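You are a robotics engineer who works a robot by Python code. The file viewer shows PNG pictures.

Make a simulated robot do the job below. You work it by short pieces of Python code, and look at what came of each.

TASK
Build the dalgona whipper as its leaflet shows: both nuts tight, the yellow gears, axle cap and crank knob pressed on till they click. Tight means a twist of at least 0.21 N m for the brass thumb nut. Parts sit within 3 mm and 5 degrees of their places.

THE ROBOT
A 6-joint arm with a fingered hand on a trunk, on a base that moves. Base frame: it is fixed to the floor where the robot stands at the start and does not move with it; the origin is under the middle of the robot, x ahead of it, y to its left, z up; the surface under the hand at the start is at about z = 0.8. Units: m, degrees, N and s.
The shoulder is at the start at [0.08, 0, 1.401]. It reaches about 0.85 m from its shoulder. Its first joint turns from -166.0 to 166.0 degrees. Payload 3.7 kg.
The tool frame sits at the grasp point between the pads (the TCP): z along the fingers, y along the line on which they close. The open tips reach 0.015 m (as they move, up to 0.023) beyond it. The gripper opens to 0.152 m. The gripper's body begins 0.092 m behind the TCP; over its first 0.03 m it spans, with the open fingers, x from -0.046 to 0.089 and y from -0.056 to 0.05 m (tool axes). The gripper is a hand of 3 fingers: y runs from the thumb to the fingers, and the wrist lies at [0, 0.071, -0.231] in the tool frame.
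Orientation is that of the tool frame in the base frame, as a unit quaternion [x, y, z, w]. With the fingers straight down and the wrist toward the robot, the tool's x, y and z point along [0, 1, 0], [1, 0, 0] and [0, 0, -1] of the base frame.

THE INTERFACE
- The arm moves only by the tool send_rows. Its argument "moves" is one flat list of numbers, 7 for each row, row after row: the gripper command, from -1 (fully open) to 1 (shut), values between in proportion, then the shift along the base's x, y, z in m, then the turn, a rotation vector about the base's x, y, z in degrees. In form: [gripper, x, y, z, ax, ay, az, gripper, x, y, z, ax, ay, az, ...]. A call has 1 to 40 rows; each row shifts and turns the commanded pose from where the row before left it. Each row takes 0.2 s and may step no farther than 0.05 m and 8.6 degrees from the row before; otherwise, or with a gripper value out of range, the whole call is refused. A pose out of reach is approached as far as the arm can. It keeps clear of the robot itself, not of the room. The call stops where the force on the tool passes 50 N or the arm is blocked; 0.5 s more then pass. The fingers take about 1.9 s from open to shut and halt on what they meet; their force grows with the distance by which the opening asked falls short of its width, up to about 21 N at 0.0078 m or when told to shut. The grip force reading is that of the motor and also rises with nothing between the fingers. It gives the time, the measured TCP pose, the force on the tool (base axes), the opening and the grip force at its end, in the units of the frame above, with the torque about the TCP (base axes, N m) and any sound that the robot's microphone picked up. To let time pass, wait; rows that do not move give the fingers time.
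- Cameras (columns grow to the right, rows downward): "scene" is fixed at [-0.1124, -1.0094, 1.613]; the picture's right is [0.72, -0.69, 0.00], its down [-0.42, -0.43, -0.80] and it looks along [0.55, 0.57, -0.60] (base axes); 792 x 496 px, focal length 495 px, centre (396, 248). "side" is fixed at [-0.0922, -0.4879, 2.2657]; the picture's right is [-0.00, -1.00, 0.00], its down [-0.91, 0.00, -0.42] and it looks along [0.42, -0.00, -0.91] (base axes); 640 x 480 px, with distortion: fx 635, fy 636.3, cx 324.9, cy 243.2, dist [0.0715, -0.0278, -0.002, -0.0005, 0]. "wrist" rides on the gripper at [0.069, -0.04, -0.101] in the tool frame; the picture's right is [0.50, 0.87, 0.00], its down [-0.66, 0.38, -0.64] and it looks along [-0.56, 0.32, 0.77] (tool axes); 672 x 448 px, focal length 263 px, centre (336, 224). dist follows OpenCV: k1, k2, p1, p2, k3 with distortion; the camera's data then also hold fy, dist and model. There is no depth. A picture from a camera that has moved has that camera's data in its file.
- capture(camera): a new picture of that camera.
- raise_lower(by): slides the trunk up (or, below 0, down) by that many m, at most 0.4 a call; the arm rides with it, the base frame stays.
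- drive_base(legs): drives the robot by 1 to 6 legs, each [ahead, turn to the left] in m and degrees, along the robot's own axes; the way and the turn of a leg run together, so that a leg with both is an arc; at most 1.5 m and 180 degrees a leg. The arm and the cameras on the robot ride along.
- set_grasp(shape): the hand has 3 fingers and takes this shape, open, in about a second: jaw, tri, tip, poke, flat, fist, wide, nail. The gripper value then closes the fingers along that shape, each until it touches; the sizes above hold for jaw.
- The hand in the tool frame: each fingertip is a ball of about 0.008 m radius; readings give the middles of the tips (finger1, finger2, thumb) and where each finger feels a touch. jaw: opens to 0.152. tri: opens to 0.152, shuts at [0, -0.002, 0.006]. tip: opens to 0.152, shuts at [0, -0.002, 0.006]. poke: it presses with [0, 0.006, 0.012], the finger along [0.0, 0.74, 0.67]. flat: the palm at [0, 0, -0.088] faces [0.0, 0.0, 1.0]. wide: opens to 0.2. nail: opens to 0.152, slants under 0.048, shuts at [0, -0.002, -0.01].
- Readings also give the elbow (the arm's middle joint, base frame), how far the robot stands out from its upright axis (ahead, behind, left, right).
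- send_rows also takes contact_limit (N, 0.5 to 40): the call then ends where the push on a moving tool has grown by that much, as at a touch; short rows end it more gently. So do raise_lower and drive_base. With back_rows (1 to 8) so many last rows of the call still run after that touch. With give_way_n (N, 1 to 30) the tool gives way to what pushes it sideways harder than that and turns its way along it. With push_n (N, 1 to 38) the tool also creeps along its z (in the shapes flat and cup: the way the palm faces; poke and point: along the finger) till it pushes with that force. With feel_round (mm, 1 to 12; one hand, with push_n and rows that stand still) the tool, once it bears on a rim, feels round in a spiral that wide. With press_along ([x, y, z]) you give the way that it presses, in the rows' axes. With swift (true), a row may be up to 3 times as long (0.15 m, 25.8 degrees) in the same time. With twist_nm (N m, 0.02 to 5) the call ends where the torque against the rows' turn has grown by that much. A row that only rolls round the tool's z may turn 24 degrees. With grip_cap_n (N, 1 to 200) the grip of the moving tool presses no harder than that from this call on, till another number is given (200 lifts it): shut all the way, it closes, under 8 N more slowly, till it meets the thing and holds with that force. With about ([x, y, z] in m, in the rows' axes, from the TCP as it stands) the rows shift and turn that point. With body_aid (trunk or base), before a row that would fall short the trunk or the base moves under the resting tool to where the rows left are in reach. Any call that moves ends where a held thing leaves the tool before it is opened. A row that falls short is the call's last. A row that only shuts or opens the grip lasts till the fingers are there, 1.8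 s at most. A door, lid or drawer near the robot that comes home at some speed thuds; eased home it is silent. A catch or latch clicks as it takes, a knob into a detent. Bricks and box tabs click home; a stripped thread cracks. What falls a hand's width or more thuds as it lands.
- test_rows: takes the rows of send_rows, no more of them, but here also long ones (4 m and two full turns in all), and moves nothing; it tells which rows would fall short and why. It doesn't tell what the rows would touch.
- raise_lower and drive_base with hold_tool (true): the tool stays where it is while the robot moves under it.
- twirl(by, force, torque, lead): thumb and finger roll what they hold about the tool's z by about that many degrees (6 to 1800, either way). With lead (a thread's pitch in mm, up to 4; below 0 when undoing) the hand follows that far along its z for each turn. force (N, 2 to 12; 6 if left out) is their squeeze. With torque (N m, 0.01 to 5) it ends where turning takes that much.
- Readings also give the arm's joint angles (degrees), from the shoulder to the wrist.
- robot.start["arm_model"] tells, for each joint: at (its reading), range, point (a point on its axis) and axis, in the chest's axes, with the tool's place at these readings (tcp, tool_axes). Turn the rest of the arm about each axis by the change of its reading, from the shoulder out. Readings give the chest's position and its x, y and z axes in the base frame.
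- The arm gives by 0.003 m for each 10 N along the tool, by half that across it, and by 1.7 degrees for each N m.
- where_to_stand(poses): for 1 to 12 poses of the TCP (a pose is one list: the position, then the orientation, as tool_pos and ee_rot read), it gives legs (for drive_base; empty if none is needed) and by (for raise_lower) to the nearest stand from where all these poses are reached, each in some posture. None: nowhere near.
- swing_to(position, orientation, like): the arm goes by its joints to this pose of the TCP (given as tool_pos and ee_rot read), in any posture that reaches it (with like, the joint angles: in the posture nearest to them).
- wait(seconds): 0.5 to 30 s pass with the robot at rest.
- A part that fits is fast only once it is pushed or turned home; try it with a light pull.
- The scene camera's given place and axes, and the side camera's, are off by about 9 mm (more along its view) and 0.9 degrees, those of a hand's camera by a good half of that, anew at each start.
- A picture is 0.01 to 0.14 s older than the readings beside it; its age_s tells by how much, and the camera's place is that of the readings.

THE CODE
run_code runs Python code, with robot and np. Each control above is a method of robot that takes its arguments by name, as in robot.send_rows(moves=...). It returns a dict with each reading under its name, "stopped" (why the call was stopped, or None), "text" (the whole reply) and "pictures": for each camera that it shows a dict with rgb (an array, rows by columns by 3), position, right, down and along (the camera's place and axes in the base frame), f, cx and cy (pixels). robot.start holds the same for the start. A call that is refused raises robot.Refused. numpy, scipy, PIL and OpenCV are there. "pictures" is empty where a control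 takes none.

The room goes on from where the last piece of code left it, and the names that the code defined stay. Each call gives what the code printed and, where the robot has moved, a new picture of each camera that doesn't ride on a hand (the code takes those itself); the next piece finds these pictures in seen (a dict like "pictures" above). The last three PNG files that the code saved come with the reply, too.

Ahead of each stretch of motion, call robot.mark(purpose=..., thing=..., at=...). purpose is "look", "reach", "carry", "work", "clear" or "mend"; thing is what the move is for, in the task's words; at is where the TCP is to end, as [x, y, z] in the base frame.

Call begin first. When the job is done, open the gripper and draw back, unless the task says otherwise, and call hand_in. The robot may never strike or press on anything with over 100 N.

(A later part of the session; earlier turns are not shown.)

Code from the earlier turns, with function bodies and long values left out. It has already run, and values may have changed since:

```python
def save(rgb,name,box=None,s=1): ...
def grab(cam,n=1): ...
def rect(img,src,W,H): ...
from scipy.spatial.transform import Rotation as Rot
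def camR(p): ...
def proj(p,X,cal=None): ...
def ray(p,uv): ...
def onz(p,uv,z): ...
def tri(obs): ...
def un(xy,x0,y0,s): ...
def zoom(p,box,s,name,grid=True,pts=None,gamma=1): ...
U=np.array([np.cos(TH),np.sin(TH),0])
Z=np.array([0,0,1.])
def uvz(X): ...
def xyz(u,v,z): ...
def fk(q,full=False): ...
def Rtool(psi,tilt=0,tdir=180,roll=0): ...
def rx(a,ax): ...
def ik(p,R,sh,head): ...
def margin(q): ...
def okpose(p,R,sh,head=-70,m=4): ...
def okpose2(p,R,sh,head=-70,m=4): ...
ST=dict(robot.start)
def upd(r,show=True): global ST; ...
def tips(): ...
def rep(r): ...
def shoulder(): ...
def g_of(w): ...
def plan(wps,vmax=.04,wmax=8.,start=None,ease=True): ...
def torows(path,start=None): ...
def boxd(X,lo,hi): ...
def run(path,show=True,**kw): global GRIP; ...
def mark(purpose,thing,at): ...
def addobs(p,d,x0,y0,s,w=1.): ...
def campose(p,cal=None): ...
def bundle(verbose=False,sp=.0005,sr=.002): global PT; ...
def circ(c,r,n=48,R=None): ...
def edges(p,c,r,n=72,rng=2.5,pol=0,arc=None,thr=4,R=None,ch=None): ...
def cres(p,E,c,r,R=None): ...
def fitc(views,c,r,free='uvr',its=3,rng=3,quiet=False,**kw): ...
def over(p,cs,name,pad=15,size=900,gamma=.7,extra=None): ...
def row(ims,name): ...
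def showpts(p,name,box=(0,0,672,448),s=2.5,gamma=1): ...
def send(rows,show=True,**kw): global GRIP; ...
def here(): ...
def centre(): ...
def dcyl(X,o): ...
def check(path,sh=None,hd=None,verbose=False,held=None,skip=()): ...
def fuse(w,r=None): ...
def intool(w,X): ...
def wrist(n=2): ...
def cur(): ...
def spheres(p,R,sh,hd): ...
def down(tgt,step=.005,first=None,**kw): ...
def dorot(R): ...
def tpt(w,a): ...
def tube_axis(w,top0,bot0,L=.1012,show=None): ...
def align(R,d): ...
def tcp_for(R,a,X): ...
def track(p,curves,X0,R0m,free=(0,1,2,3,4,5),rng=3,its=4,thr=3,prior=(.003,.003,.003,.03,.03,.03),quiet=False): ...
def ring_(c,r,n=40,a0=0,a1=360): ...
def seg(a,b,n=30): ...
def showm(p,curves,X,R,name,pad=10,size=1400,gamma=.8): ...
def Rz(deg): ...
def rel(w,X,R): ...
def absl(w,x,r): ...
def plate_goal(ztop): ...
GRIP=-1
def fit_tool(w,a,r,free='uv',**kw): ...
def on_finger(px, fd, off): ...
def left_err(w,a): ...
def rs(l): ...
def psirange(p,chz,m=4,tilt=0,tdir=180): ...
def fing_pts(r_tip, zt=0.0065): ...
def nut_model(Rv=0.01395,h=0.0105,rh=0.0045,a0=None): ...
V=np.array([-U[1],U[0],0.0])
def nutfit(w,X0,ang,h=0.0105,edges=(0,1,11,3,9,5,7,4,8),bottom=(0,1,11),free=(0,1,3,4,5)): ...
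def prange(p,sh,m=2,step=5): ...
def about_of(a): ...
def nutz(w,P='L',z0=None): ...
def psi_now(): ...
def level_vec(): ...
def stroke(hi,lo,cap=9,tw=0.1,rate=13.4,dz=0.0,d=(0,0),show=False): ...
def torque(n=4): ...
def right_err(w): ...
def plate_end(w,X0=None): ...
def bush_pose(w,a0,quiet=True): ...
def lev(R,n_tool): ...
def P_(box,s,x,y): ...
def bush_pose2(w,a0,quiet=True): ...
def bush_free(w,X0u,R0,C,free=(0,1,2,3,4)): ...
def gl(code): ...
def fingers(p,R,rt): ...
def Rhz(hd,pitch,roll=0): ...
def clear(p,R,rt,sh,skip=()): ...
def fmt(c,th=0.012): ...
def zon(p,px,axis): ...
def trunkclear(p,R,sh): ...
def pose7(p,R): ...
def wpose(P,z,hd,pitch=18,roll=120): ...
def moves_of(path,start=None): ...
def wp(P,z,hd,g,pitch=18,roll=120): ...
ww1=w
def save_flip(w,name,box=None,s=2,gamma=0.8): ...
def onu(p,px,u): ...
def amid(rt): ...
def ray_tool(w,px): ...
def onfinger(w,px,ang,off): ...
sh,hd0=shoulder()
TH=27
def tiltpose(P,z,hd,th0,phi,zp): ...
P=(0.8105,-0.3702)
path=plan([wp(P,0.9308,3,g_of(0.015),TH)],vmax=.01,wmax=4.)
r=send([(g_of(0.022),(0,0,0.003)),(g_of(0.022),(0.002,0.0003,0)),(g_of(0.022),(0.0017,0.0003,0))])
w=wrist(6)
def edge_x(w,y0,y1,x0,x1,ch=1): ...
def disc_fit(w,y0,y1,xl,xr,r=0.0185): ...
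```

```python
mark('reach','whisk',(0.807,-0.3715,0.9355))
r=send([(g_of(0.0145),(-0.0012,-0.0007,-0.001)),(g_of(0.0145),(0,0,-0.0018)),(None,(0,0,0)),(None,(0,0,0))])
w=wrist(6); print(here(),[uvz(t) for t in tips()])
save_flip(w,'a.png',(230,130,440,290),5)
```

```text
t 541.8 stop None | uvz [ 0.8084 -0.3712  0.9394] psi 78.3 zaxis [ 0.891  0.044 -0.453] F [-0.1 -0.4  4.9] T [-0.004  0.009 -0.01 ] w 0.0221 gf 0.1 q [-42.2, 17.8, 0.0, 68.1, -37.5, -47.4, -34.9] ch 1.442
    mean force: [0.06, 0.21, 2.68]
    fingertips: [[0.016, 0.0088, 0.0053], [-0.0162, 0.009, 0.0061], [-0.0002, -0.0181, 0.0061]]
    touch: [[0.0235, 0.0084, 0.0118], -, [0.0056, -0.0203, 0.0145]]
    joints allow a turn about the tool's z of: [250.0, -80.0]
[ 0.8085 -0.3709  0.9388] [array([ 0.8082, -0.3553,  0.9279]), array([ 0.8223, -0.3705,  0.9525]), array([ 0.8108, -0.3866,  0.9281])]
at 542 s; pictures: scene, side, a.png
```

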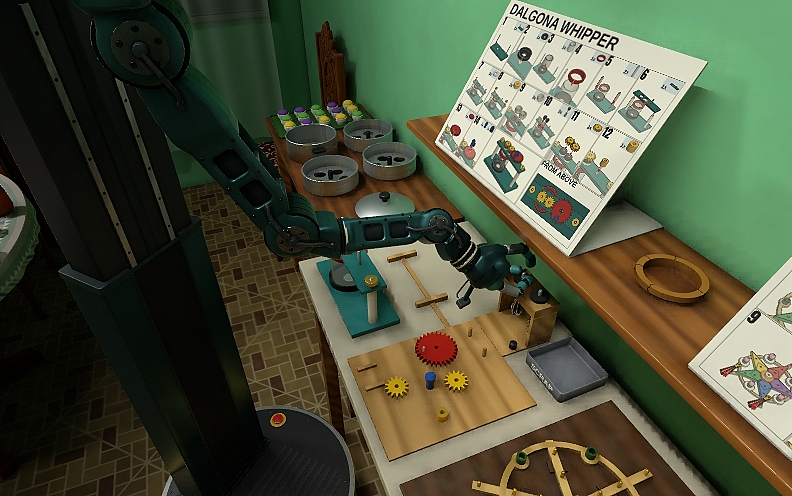

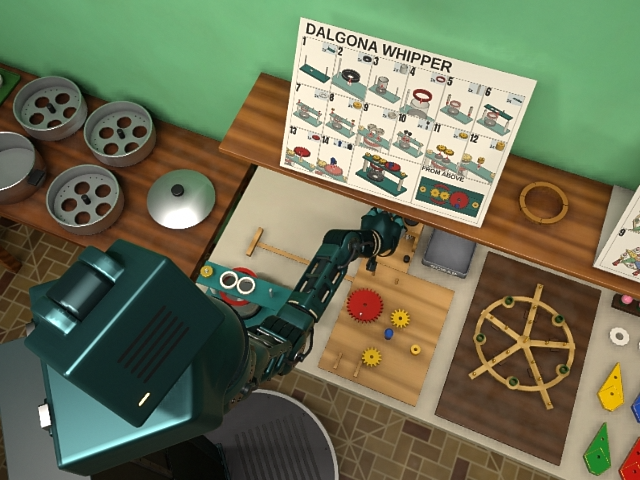

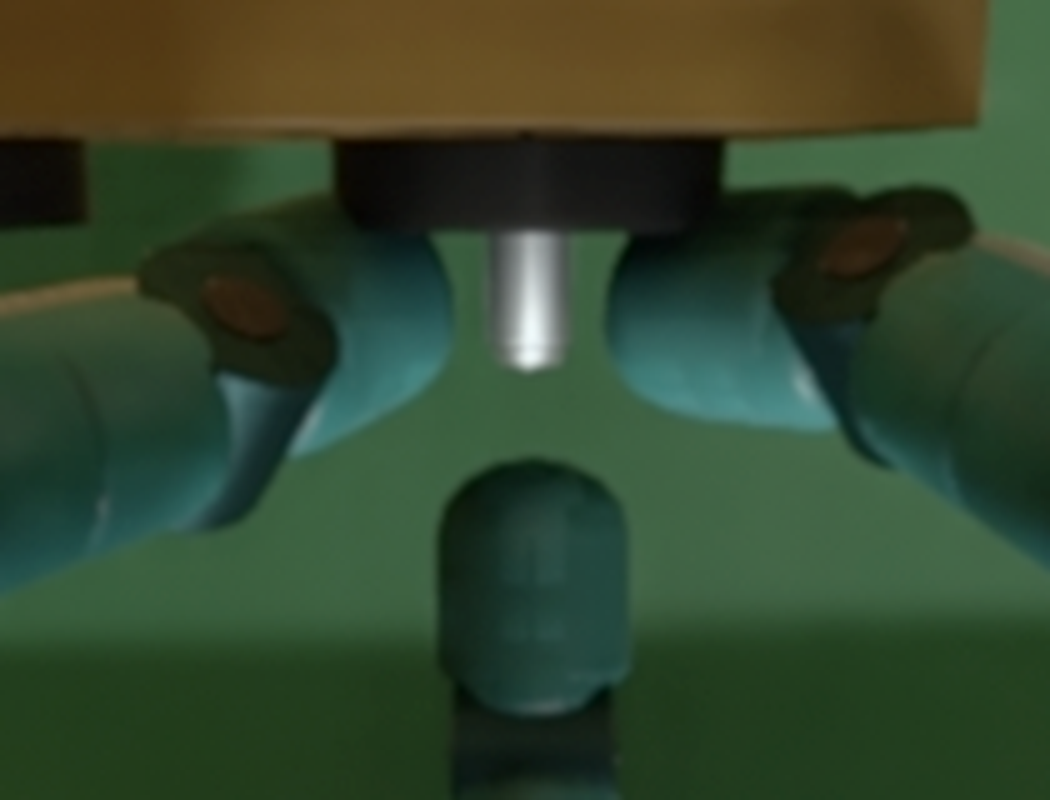

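```python
def send(rows,show=True,**kw):
    global GRIP
    flat=[]; g0=GRIP
    for r_ in rows:
        g,d=r_[0],r_[1]; w_=r_[2] if len(r_)>2 else (0,0,0)
        if g is not None: g0=g
        flat+=[float(g0),*map(float,xyz(*d)),*map(float,xyz(*w_))]
    r=robot.send_rows(moves=flat,**kw); GRIP=flat[-7]; upd(r,show); return r
r=send([(g_of(0.0145),(0,0,0)),(None,(0,0,0)),(None,(0,0,0))])
w=wrist(6); print(here(),[uvz(t) for t in tips()])
save_flip(w,'a.png',(230,130,440,290),5)
```

```text
t 542.8 stop None | uvz [ 0.8067 -0.3719  0.9371] psi 78.4 zaxis [ 0.888  0.047 -0.457] F [-0.   0.3  2.2] T [0.021 0.029 0.03 ] w 0.0174 gf 3.2 q [-42.2, 17.8, 0.0, 67.8, -37.6, -47.5, -34.9] ch 1.442
    mean force: [0.23, 0.5, 2.12]
    fingertips: [[0.0113, 0.0066, 0.0051], [-0.0111, 0.0071, 0.0042], [0.0006, -0.013, 0.0034]]
    touch: [[0.0102, 0.0018, 0.0073], -, [0.0057, -0.0176, 0.0075]]
    joints allow a turn about the tool's z of: [250.0, -80.0]
[ 0.8069 -0.3714  0.9364] [array([ 0.8079, -0.36  ,  0.9283]), array([ 0.8166, -0.3702,  0.9462]), array([ 0.8073, -0.3824,  0.9287])]
at 543 s; pictures: scene, side, a.png
```

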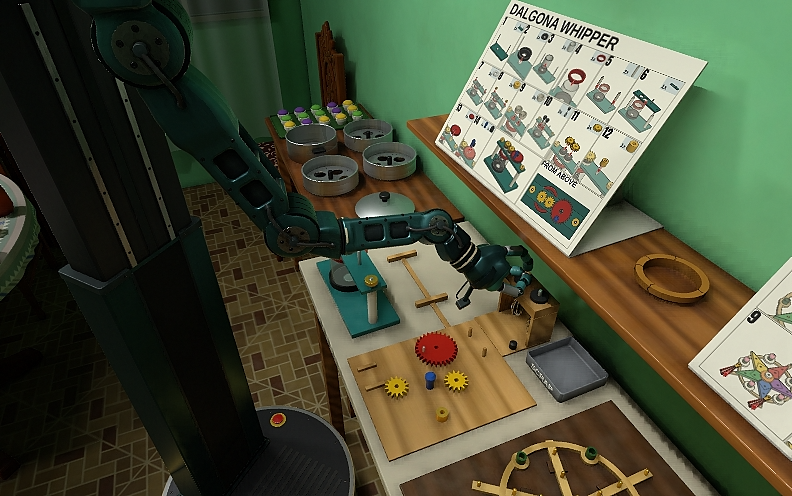

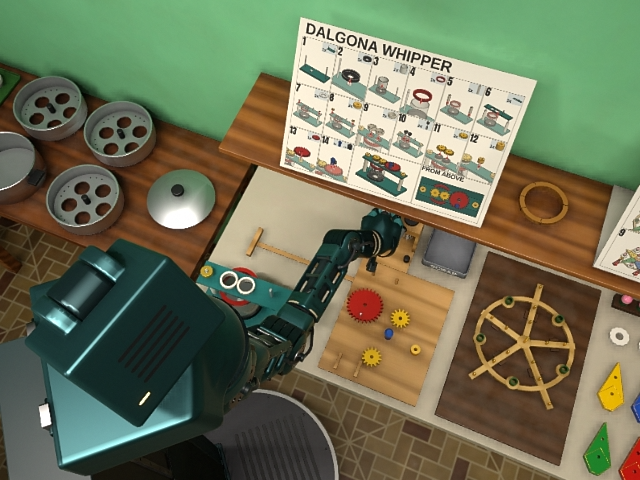

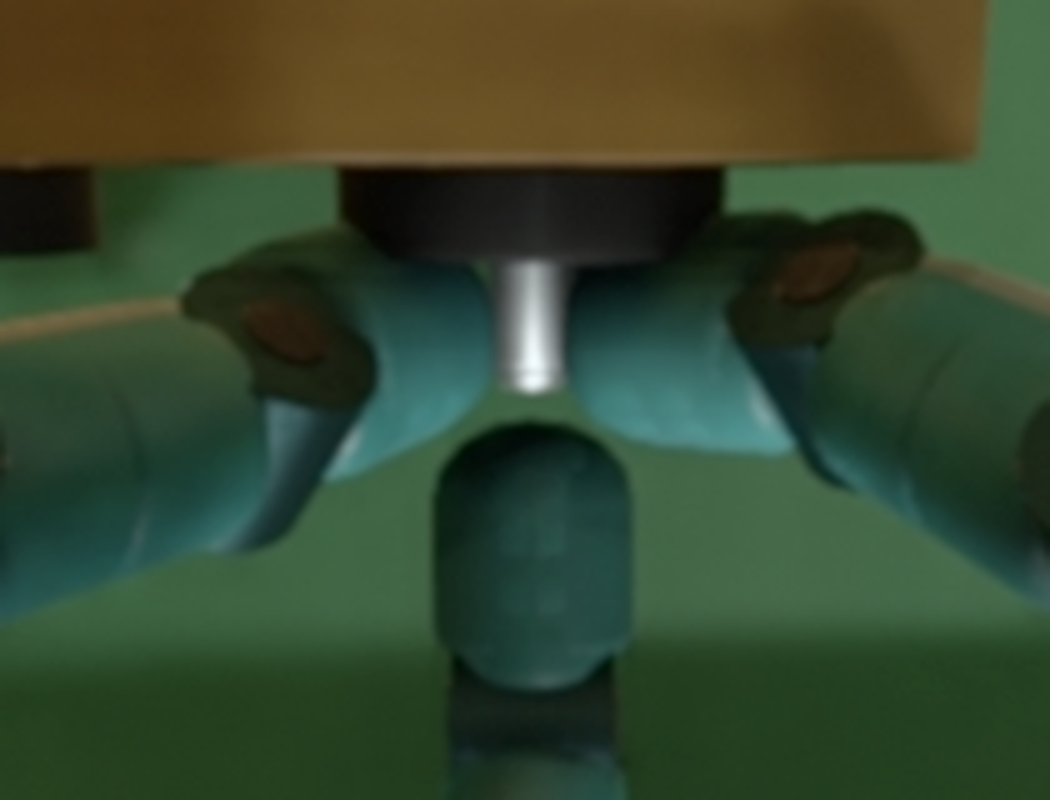

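```python
r=send([(1,(0,0,0)),(None,(0,0,0)),(None,(0,0,0))],grip_cap_n=9)
w=wrist(6); print(here(),[uvz(t) for t in tips()])
save_flip(w,'a.png',(230,130,440,290),5)
```

```text
t 543.8 stop None | uvz [ 0.8067 -0.3719  0.9368] psi 78.2 zaxis [ 0.887  0.045 -0.459] F [-0.7 -0.3  1.9] T [ 0.033 -0.03   0.01 ] w 0.0148 gf 4.0 q [-42.2, 17.8, 0.0, 67.8, -37.6, -47.5, -34.9] ch 1.442
    mean force: [-0.18, 0.76, 1.26]
    fingertips: [[0.0103, 0.0056, 0.0041], [-0.0099, 0.0055, 0.0029], [0.0002, -0.0116, 0.0057]]
    touch: [[0.0081, 0.0005, 0.006], -, [0.0033, -0.0109, 0.0073]]
    joints allow a turn about the tool's z of: [250.0, -80.0]
[ 0.8069 -0.3714  0.9361] [array([ 0.8072, -0.3614,  0.9288]), array([ 0.8147, -0.3712,  0.9449]), array([ 0.8098, -0.3812,  0.9283])]
at 544 s; pictures: scene, side, a.png
```

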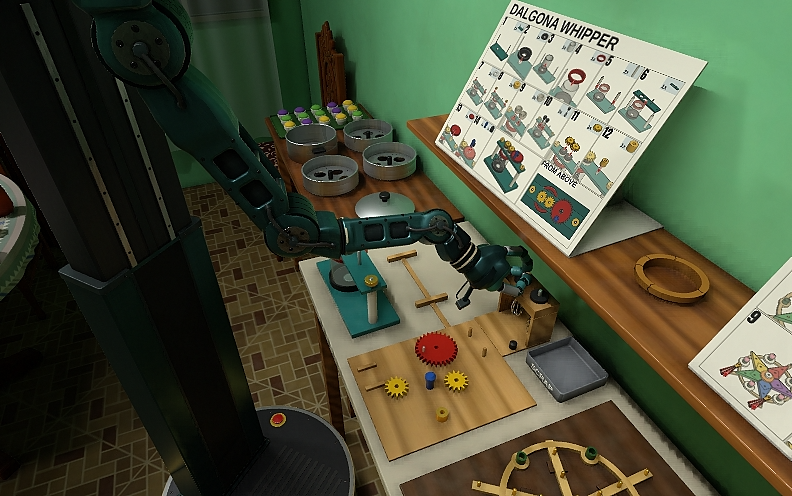

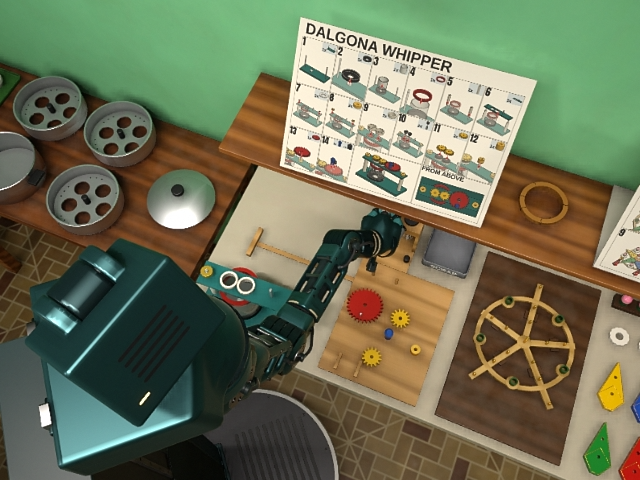

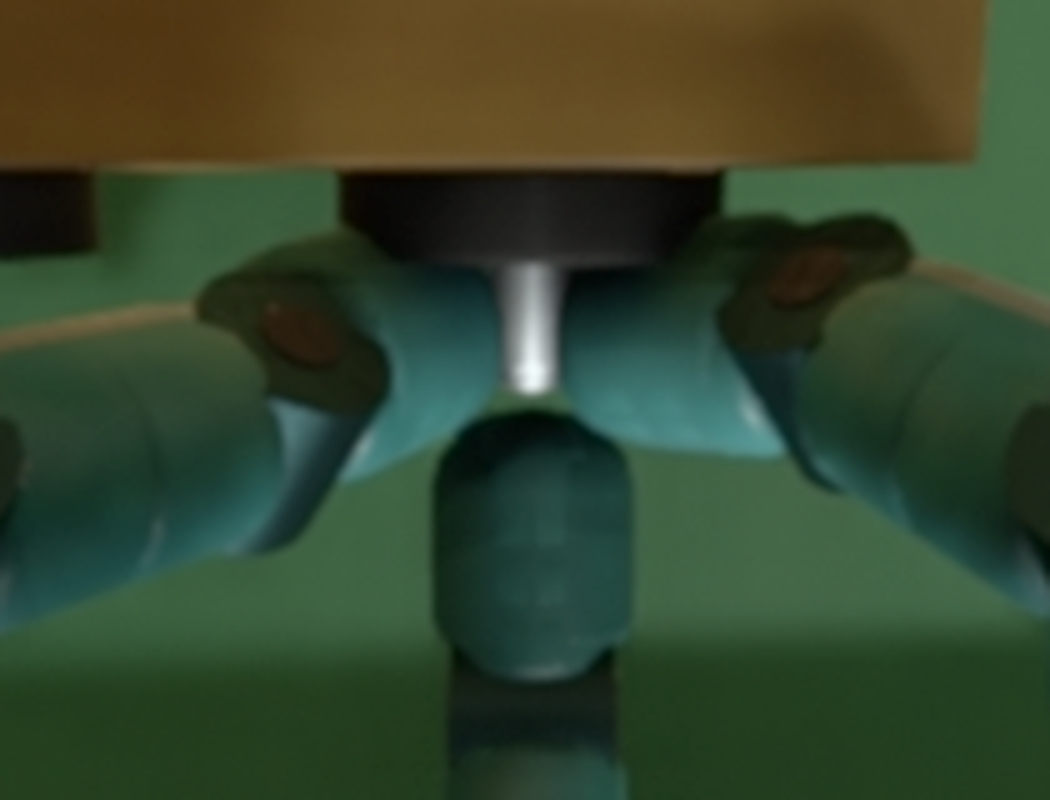

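```python
print(disc_fit(w,166,170,298,375))
c_=disc_fit(w,166,170,298,375)[0]
for z_ in (0.9177,0.926,0.932): print(intool(w,(c_[0]+0.0005,c_[1],z_)).round(4))
p_,R_=w['tool']
for t_ in ST['touch']:
    if t_ is not None: print(uvz(p_+R_@np.array(t_)))
save_flip(w,'a.png',(305,165,370,225),14,0.7)
```

```text
(array([ 0.81  , -0.3714]), np.float64(296.7), np.float64(374.97), array([ 0.6818, -0.3781,  0.9112]))
[ 0.0127 -0.0075  0.0116]
[ 0.0063 -0.0038  0.0078]
[ 0.0017 -0.0012  0.0051]
[ 0.8089 -0.3668  0.9274]
[ 0.81   -0.3791  0.9254]
at 544 s; pictures: a.png
```

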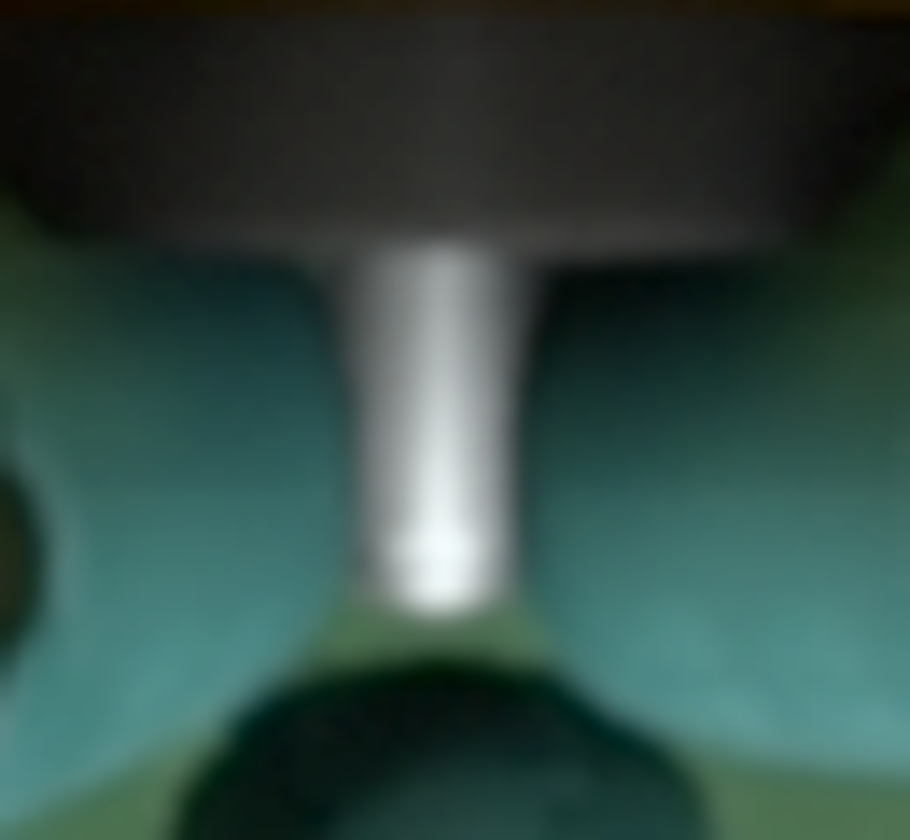

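```python
r=send([(1,(0.001,0,0.0002)),(None,(0.0008,0,0)),(None,(0,0,0)),(None,(0,0,0)),(None,(0,0,0))],grip_cap_n=10)
w=wrist(6); print(here(),[uvz(t) for t in tips()])
print(disc_fit(w,166,170,297,376))
save_flip(w,'a.png',(230,130,440,290),5)
```

```text
t 545.3 stop None | uvz [ 0.8082 -0.3718  0.937 ] psi 78.2 zaxis [ 0.887  0.045 -0.459] F [-1.4  0.4  1.6] T [0.032 0.001 0.02 ] w 0.011 gf 7.5 q [-42.3, 18.1, 0.0, 67.6, -37.5, -47.6, -34.9] ch 1.442
    mean force: [-1.5, 1.32, 1.03]
    fingertips: [[0.0098, 0.0056, 0.005], [-0.0066, 0.0031, 0.003], [0.0002, -0.0116, 0.0057]]
    touch: [[0.0089, 0.0019, 0.0053], -, [0.0016, -0.0068, 0.0069]]
    joints allow a turn about the tool's z of: [250.0, -80.0]
[ 0.8083 -0.3718  0.9365] [array([ 0.8096, -0.362 ,  0.9291]), array([ 0.8143, -0.3721,  0.9416]), array([ 0.8111, -0.3817,  0.9286])]
(array([ 0.811 , -0.3718]), np.float64(296.65), np.float64(375.16), array([ 0.6831, -0.3784,  0.9115]))
at 545 s; pictures: scene, side, a.png
```

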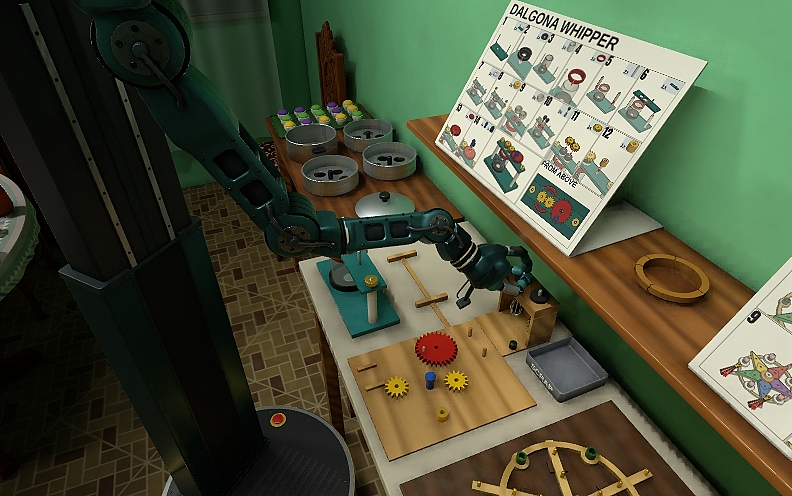

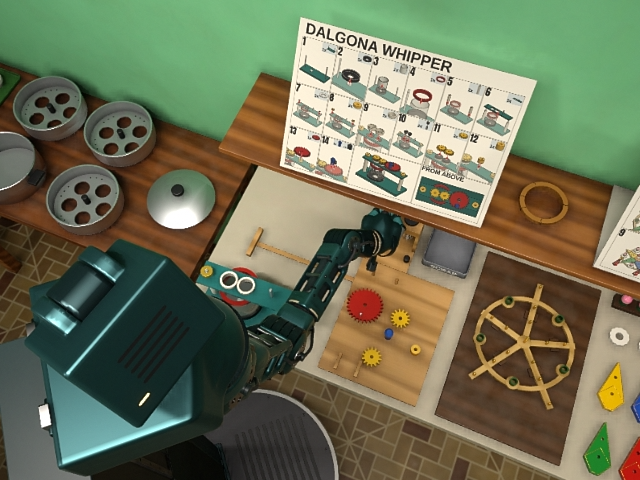

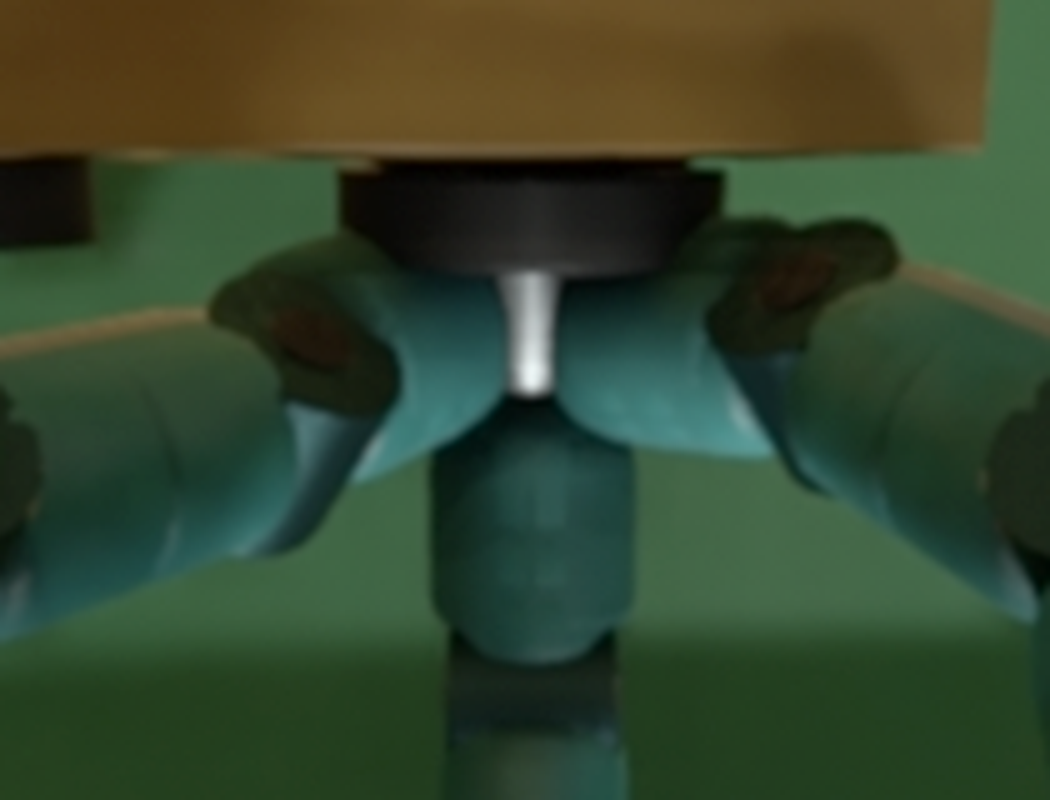

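```python
mark('carry','whisk',(0.8072,-0.3715,0.947))
r=send([(1,(-0.001,0.0004,0.001)),(None,(0,0,0.002)),(None,(0,0,0.003)),(None,(0,0,0.004)),(None,(0,0,0)),(None,(0,0,0))],grip_cap_n=9)
w=wrist(6); print(here(),[uvz(t) for t in tips()])
print(disc_fit(w,166,170,297,376))
save_flip(w,'a.png',(230,100,440,290),5)
```

```text
t 546.8 stop None | uvz [ 0.8077 -0.3708  0.9463] psi 78.2 zaxis [ 0.887  0.045 -0.459] F [ 0.2  0.7 -0.8] T [-0.015 -0.016  0.02 ] w 0.012 gf 6.4 q [-42.3, 17.5, 0.0, 70.7, -36.3, -49.6, -36.8] ch 1.442
    mean force: [-0.03, -0.04, -0.13]
    fingertips: [[0.0086, 0.0048, 0.0042], [-0.0054, 0.0028, 0.0035], [0.0002, -0.0116, 0.0057]]
    touch: [[0.0065, 0.0014, 0.0056], [0.0011, -0.0006, 0.0059], [0.002, -0.0064, 0.0054]]
    joints allow a turn about the tool's z of: [250.0, -80.0]
[ 0.8082 -0.3709  0.9464] [array([ 0.8091, -0.3625,  0.9399]), array([ 0.8141, -0.3709,  0.9502]), array([ 0.811 , -0.3808,  0.9385])]
(array([ 0.8108, -0.3713]), np.float64(296.01), np.float64(374.56), array([ 0.683 , -0.3777,  0.9214]))
at 547 s; pictures: scene, side, a.png
```

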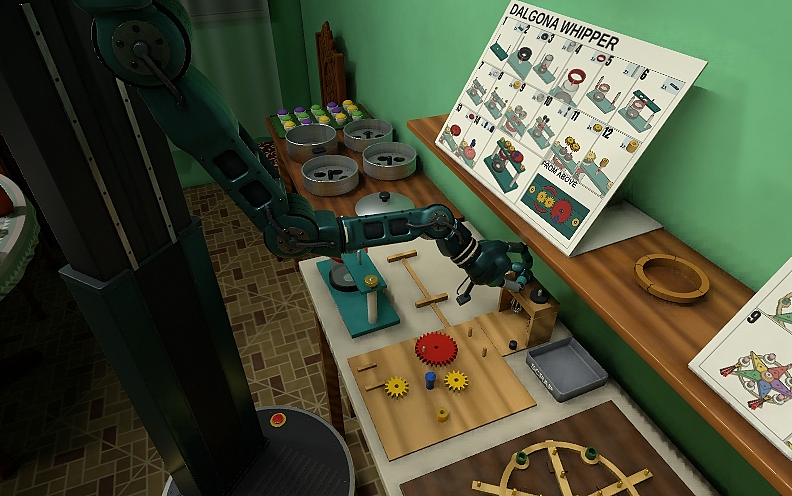

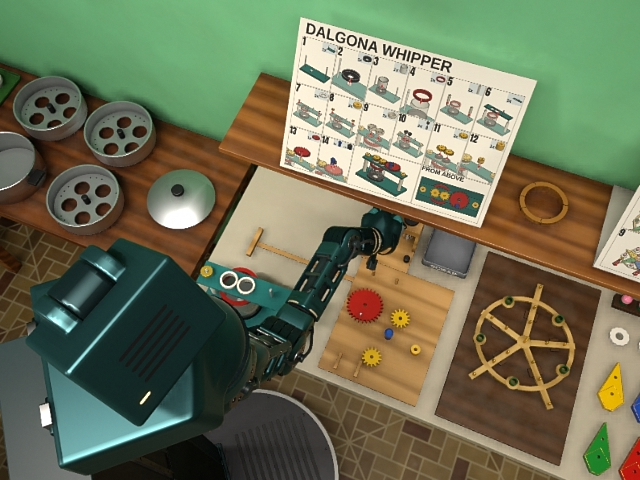

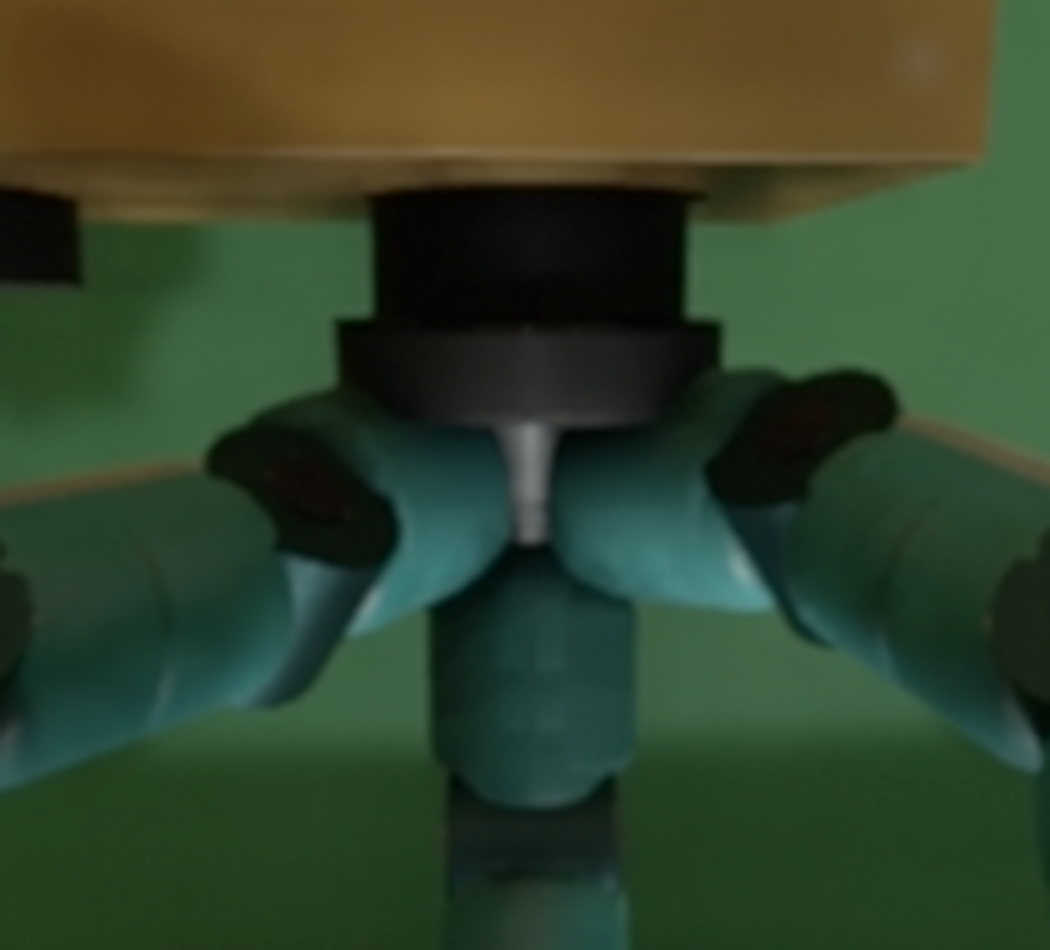

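```python
mark('carry','whisk',(0.8075,-0.371,0.992))
r=send([(1,(0,0,0.0045))]*10,contact_limit=3)
w=wrist(6); print(here(),[uvz(t) for t in tips()])
save_flip(w,'a.png',(200,0,470,290),3)
```

```text
t 549.2 stop None | uvz [ 0.8082 -0.3714  0.9922] psi 78.2 zaxis [ 0.887  0.045 -0.459] F [-0.6 -0.2  0.1] T [-0.028 -0.011  0.04 ] w 0.0112 gf 6.2 q [-42.3, 17.0, 0.0, 81.3, -32.1, -58.0, -43.9] ch 1.442
    fingertips: [[0.0092, 0.0051, 0.0056], [-0.0053, 0.0033, 0.0014], [0.0001, -0.0114, 0.0053]]
    touch: [[0.0063, 0.0013, 0.0061], [0.0012, -0.0011, 0.005], [0.0017, -0.0051, 0.0071]]
    joints allow a turn about the tool's z of: [260.0, -70.0]
[ 0.8082 -0.3711  0.9909] [array([ 0.8102, -0.362 ,  0.9834]), array([ 0.8123, -0.3706,  0.9958]), array([ 0.8108, -0.3808,  0.9833])]
at 549 s; pictures: scene, side, a.png
```

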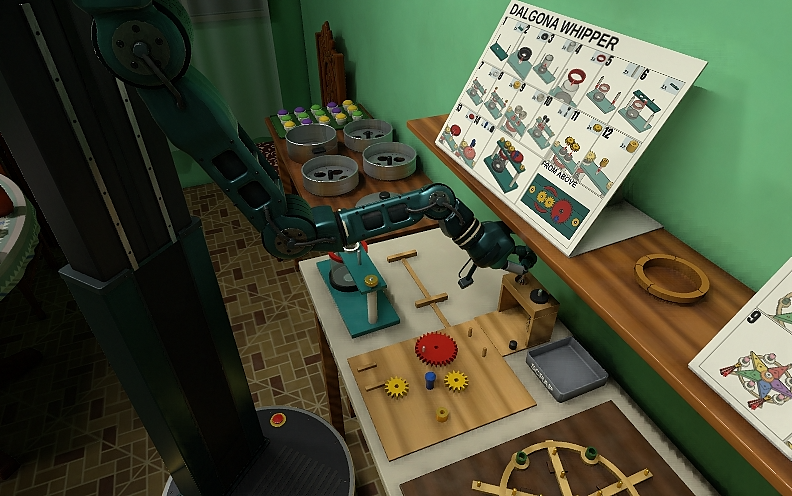

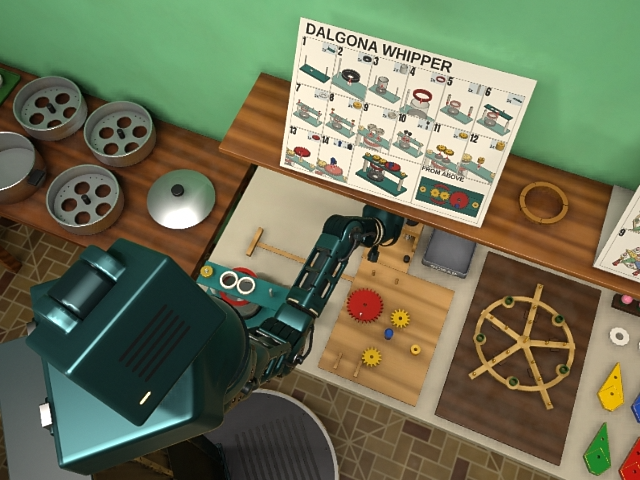

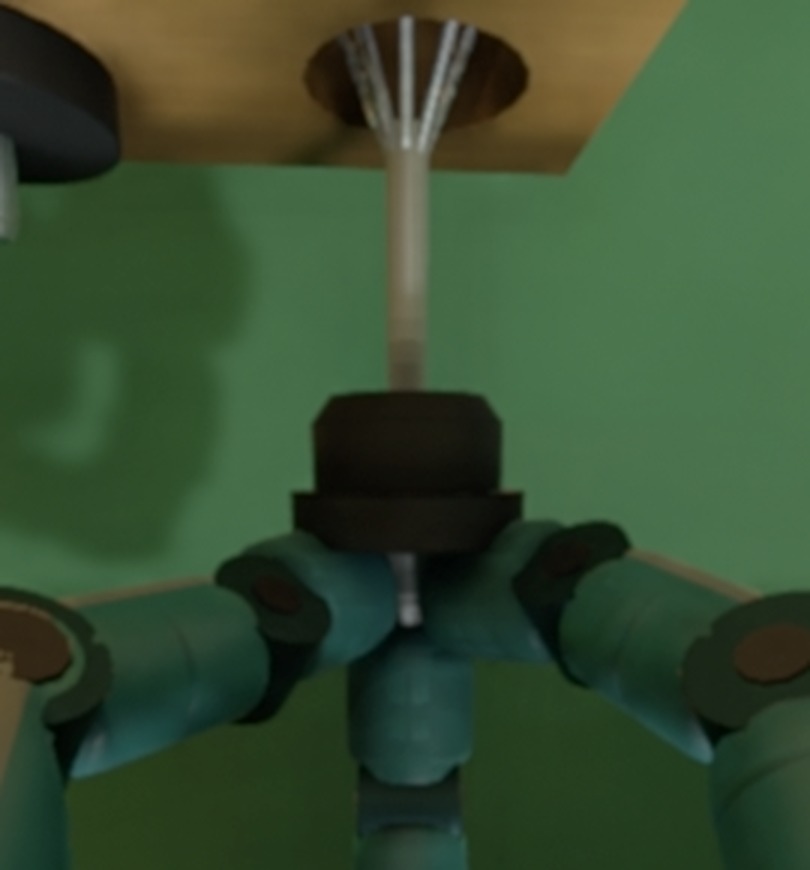

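```python
p0_,R0w=cur(); wl1=w
def ext(p0,R0_,ztcp,phi,zp,back=0.,hd=3,c0=(0.811,-0.3715)):
    p=p0+Z*(ztcp-p0[2]); h=np.cos(np.radians(hd))*U+np.sin(np.radians(hd))*V; ax=np.cross(h,Z)
    Q=Rot.from_rotvec(ax*np.radians(phi)).as_matrix(); c=xyz(c0[0],c0[1],zp)
    return c+Q@(p-c)-back*h,Q@R0_
seq=[ext(p0_,R0w,1.006,0.5,0.9),ext(p0_,R0w,1.022,4.5,0.905),ext(p0_,R0w,1.041,9,0.91),ext(p0_,R0w,1.043,10,0.912,0.02),ext(p0_,R0w,1.043,10,0.912,0.04)]
for p,R in seq:
    c=clear(p,R,0.011,sh); print(uvz(p),np.degrees(np.arcsin(-R[2,2])).round(1),'shelf %.3f'%c[1]['shelf'])
path=plan([(tuple(uvz(p)),R,None) for p,R in seq],vmax=.006,wmax=3)
print(len(path)); check(path,skip=('disc1','stub1'))
mark('carry','whisk',uvz(seq[-1][0]))
r=run(path,contact_limit=3)
w=wrist(6); print(here(),[uvz(t) for t in tips()])
save_flip(w,'a.png',(200,0,470,290),3)
```

```text
[ 0.8073 -0.3711  1.006 ] 26.8 shelf 0.018
[ 0.799  -0.3715  1.0214] 22.8 shelf 0.020
[ 0.7878 -0.3721  1.039 ] 18.3 shelf 0.012
[ 0.7656 -0.3733  1.0405] 17.3 shelf 0.013
[ 0.7456 -0.3744  1.0405] 17.3 shelf 0.020
18
rows 18 min shelf,table,obst,margin [ 0.012  0.123  0.057 43.977] {} max dq [0. 1. 0. 2. 0. 1. 1.] end q [-39.   3.   0. 103. -29. -55. -45.]
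t 553.7 stop None | uvz [ 0.7441 -0.3749  1.0396] psi 83.4 zaxis [ 0.955  0.049 -0.292] F [-0.6  0.1 -0.1] T [0.032 0.001 0.02 ] w 0.0111 gf 4.2 q [-39.4, 3.0, 0.0, 103.2, -28.6, -55.0, -45.0] ch 1.442
    fingertips: [[0.0099, 0.0054, 0.0049], [-0.007, 0.0039, 0.0033], [0.0001, -0.0114, 0.0053]]
    touch: [[0.005, 0.001, 0.0062], -, [0.0028, -0.0063, 0.0072]]
    joints allow a turn about the tool's z of: [260.0, -60.0]
[ 0.7444 -0.3745  1.0399] [array([ 0.7469, -0.3648,  1.0328]), array([ 0.7499, -0.3744,  1.0466]), array([ 0.7483, -0.3842,  1.0328])]
at 554 s; pictures: scene, side, a.png
```

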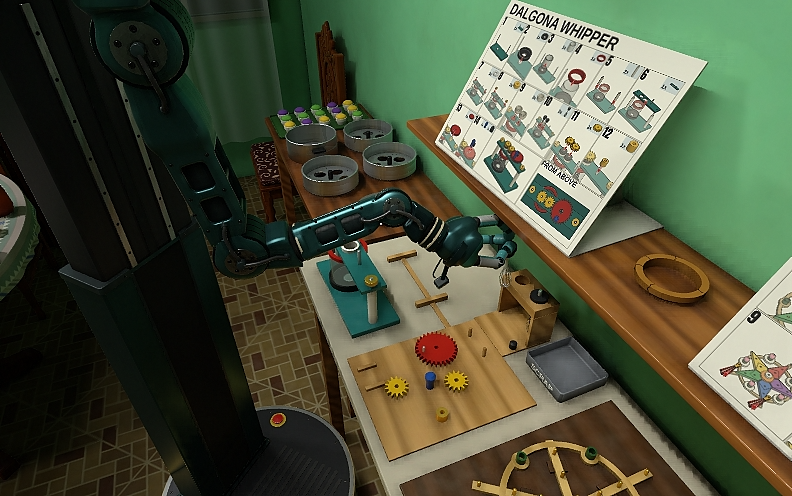

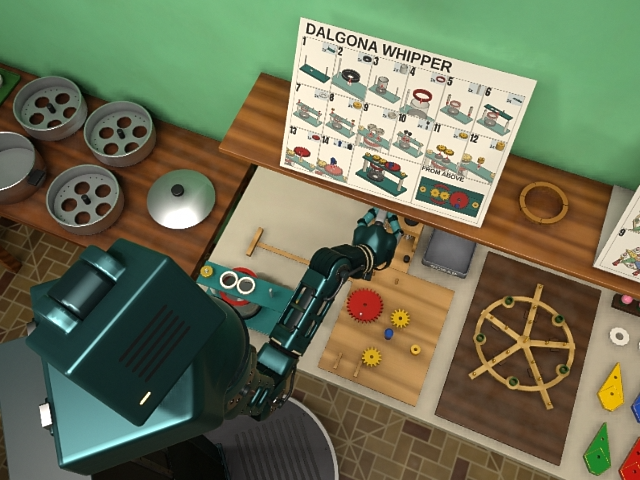

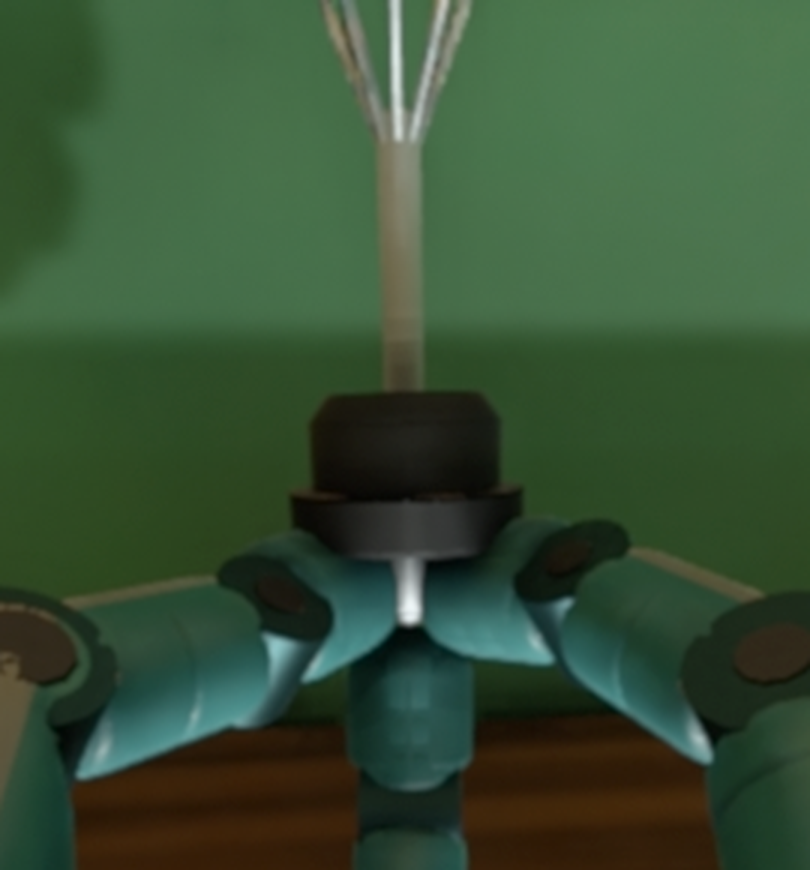

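```python
wl2=w
sc=grab('scene',8)
c_=proj(sc,xyz(0.75,-0.375,0.97)); print(c_)
c_=np.ravel(c_)
zoom(sc,(c_[0]-35,c_[1]-35,c_[0]+35,c_[1]+35),13,'a.png',gamma=0.7)
save_flip(w,'b.png',(285,110,385,215),9,0.55)
save_flip(wl1,'c.png',(285,110,385,215),9,0.55)
```

```text
[501.6906 267.4376]
at 554 s; pictures: a.png, b.png, c.png
```

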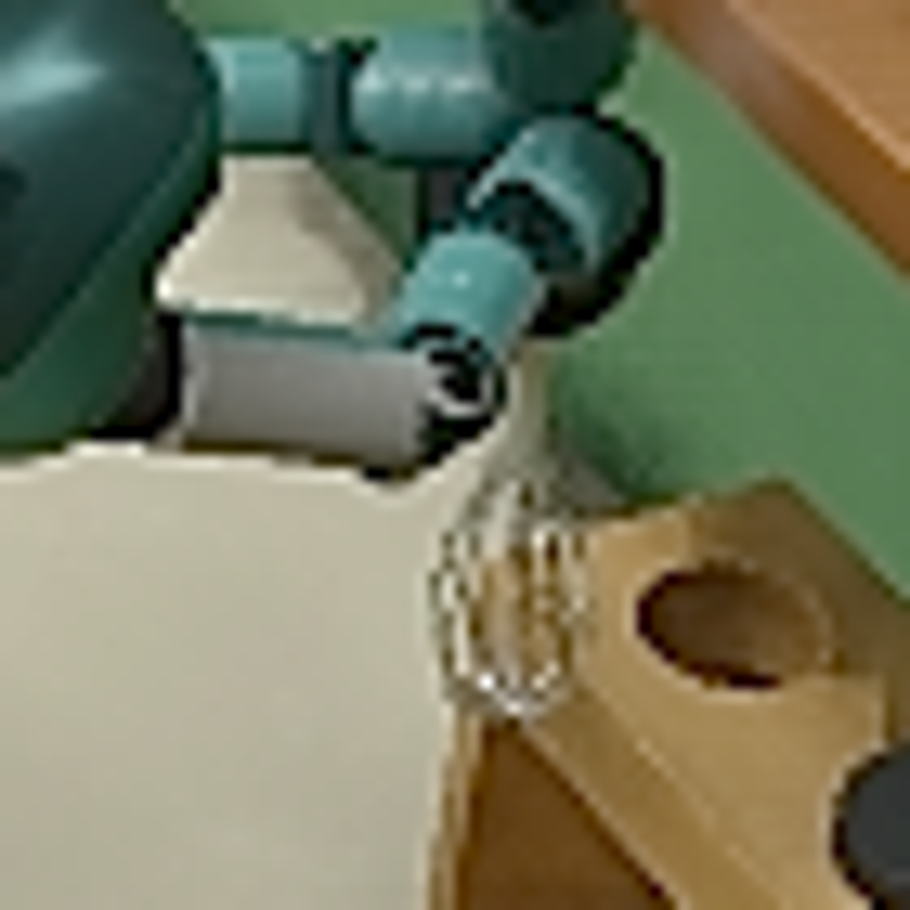

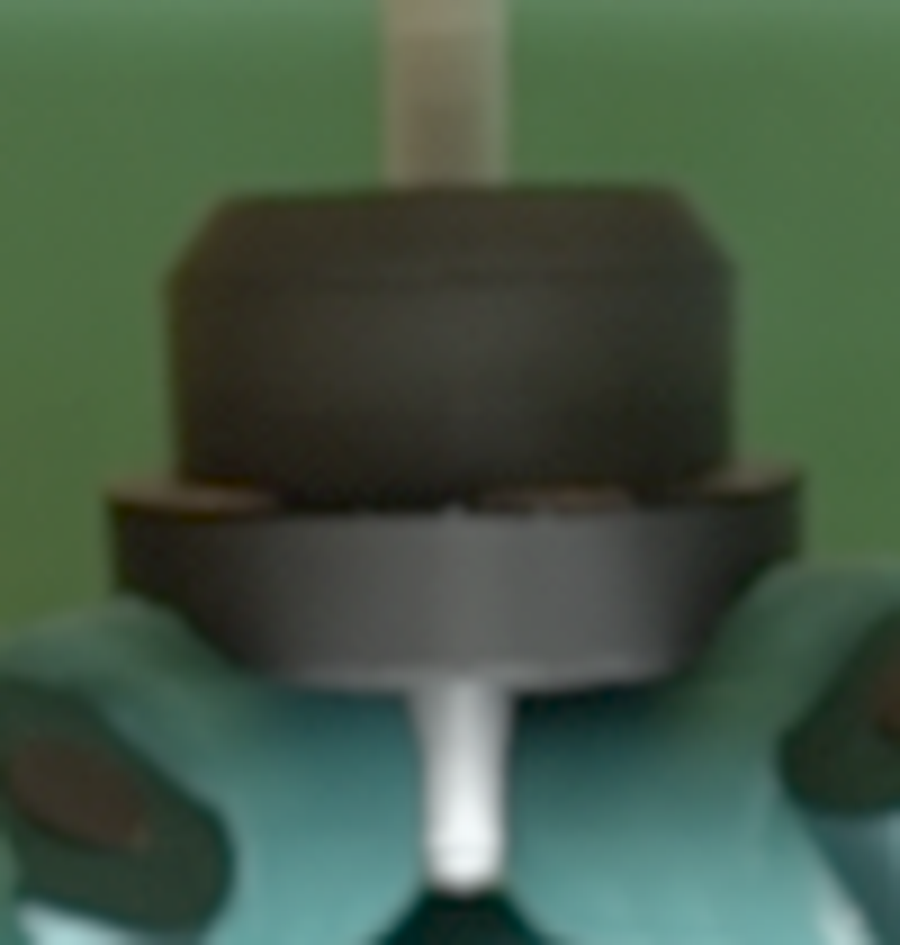

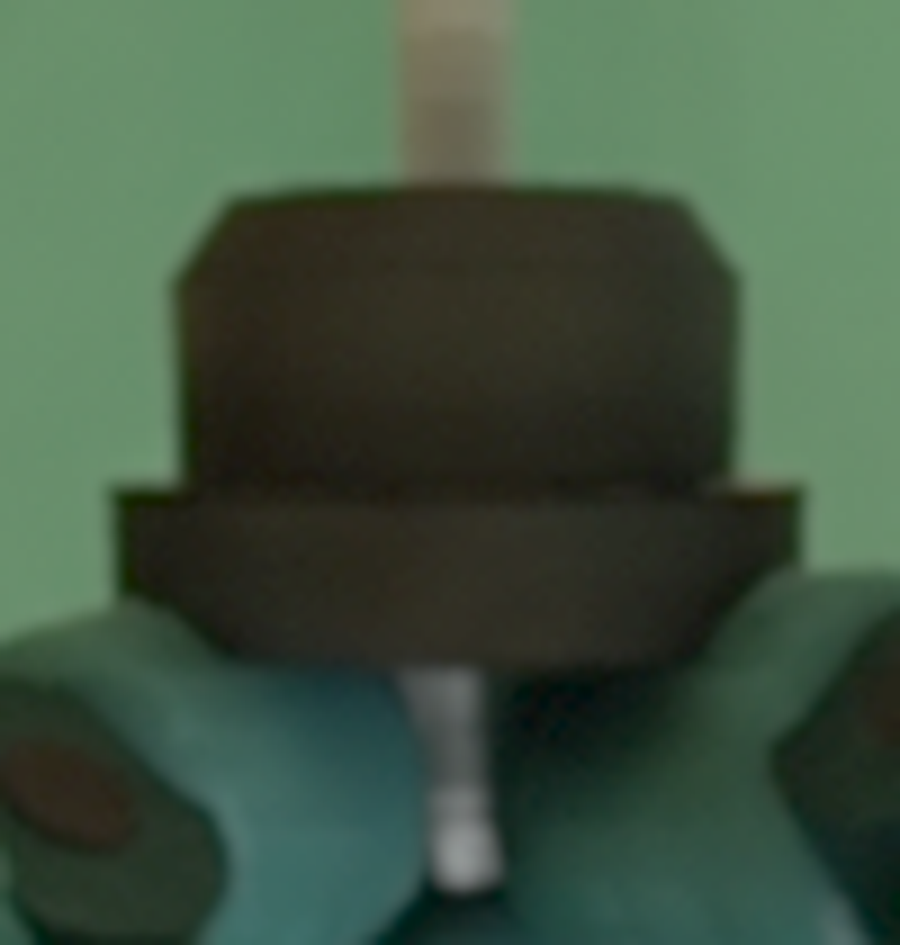

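```python
def edge2(w,y0,y1,xg,hw=4):
    g=w['rgb'][y0:y1,xg-hw:xg+hw+1].astype(float); g=((g/255)**2.2).mean(0)
    lo,hi=g[:2].mean(0),g[-2:].mean(0); t=(g-lo)@(hi-lo)/((hi-lo)@(hi-lo))
    return xg-hw-0.5+(1-t).sum()
def wray(w,px):
    d=np.array(w['right'])*(px[0]+.5-w['cx'])/w['f']+np.array(w['down'])*(px[1]+.5-w['cy'])/w['f']+np.array(w['along']); return d/np.linalg.norm(d)
def whisk_plane(w,jy=(145,160),jx=(304,366),sy=(60,75),sx=(326,341),rj=0.0149):
    cam=np.array(w['position'])
    l,r_=edge2(w,*jy,jx[0]),edge2(w,*jy,jx[1]); y=(jy[0]+jy[1]-1)/2
    a,b=wray(w,(l,y)),wray(w,(r_,y)); half=np.arccos(a@b)/2; m=(a+b)/np.linalg.norm(a+b)
    J=cam+m*rj/np.sin(half)
    l2,r2=edge2(w,*sy,sx[0]),edge2(w,*sy,sx[1]); s=wray(w,((l2+r2)/2,(sy[0]+sy[1]-1)/2))
    n=np.cross(m,s); n/=np.linalg.norm(n)
    return J,n,s,(l,r_,l2,r2)
def whisk_axis(w,sc,px,**k):
    J,n,s,e=whisk_plane(w,**k); t,d=ray(sc,np.array(px)); C=t+d*((J-t)@n)/(d@n)
    ax=(C-J)/np.linalg.norm(C-J); return J,ax,C,e
for w_ in (wl1,wl2):
    J,n,s,e=whisk_plane(w_); print(uvz(J),np.round(e,2),((J-w_['tool'][0])@w_['tool'][1]).round(4),uvz(n))
for px in ((466+508/13-.5,232+610/13-.5),(466+510/13-.5,232+700/13-.5)):
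    J,ax,C,e=whisk_axis(wl2,sc,px); print(uvz(J),uvz(C),uvz(ax),np.linalg.norm(C-J), (ax@wl2['tool'][1]).round(3))
print(np.round(-Z@R0w,3))
```

```text
[ 0.811  -0.3712  0.9604] [303.43 367.17 327.64 341.08] [ 0.0223 -0.013   0.0164] [-0.0519  0.9985 -0.0152]
[ 0.7527 -0.3745  1.0104] [302.83 366.52 326.27 339.68] [ 0.0221 -0.0132  0.0165] [-0.0461  0.9987 -0.02  ]
[ 0.7527 -0.3745  1.0104] [ 0.7615 -0.3756  0.9369] [ 0.1186 -0.0144 -0.9928] 0.0739758693820123 [ 0.783 -0.475  0.402]
[ 0.7527 -0.3745  1.0104] [ 0.7647 -0.3758  0.9168] [ 0.1274 -0.014  -0.9918] 0.0943927901829176 [ 0.78  -0.473  0.41 ]
[ 0.772 -0.441  0.458]
at 554 s; pictures: none, as the robot has not moved
```

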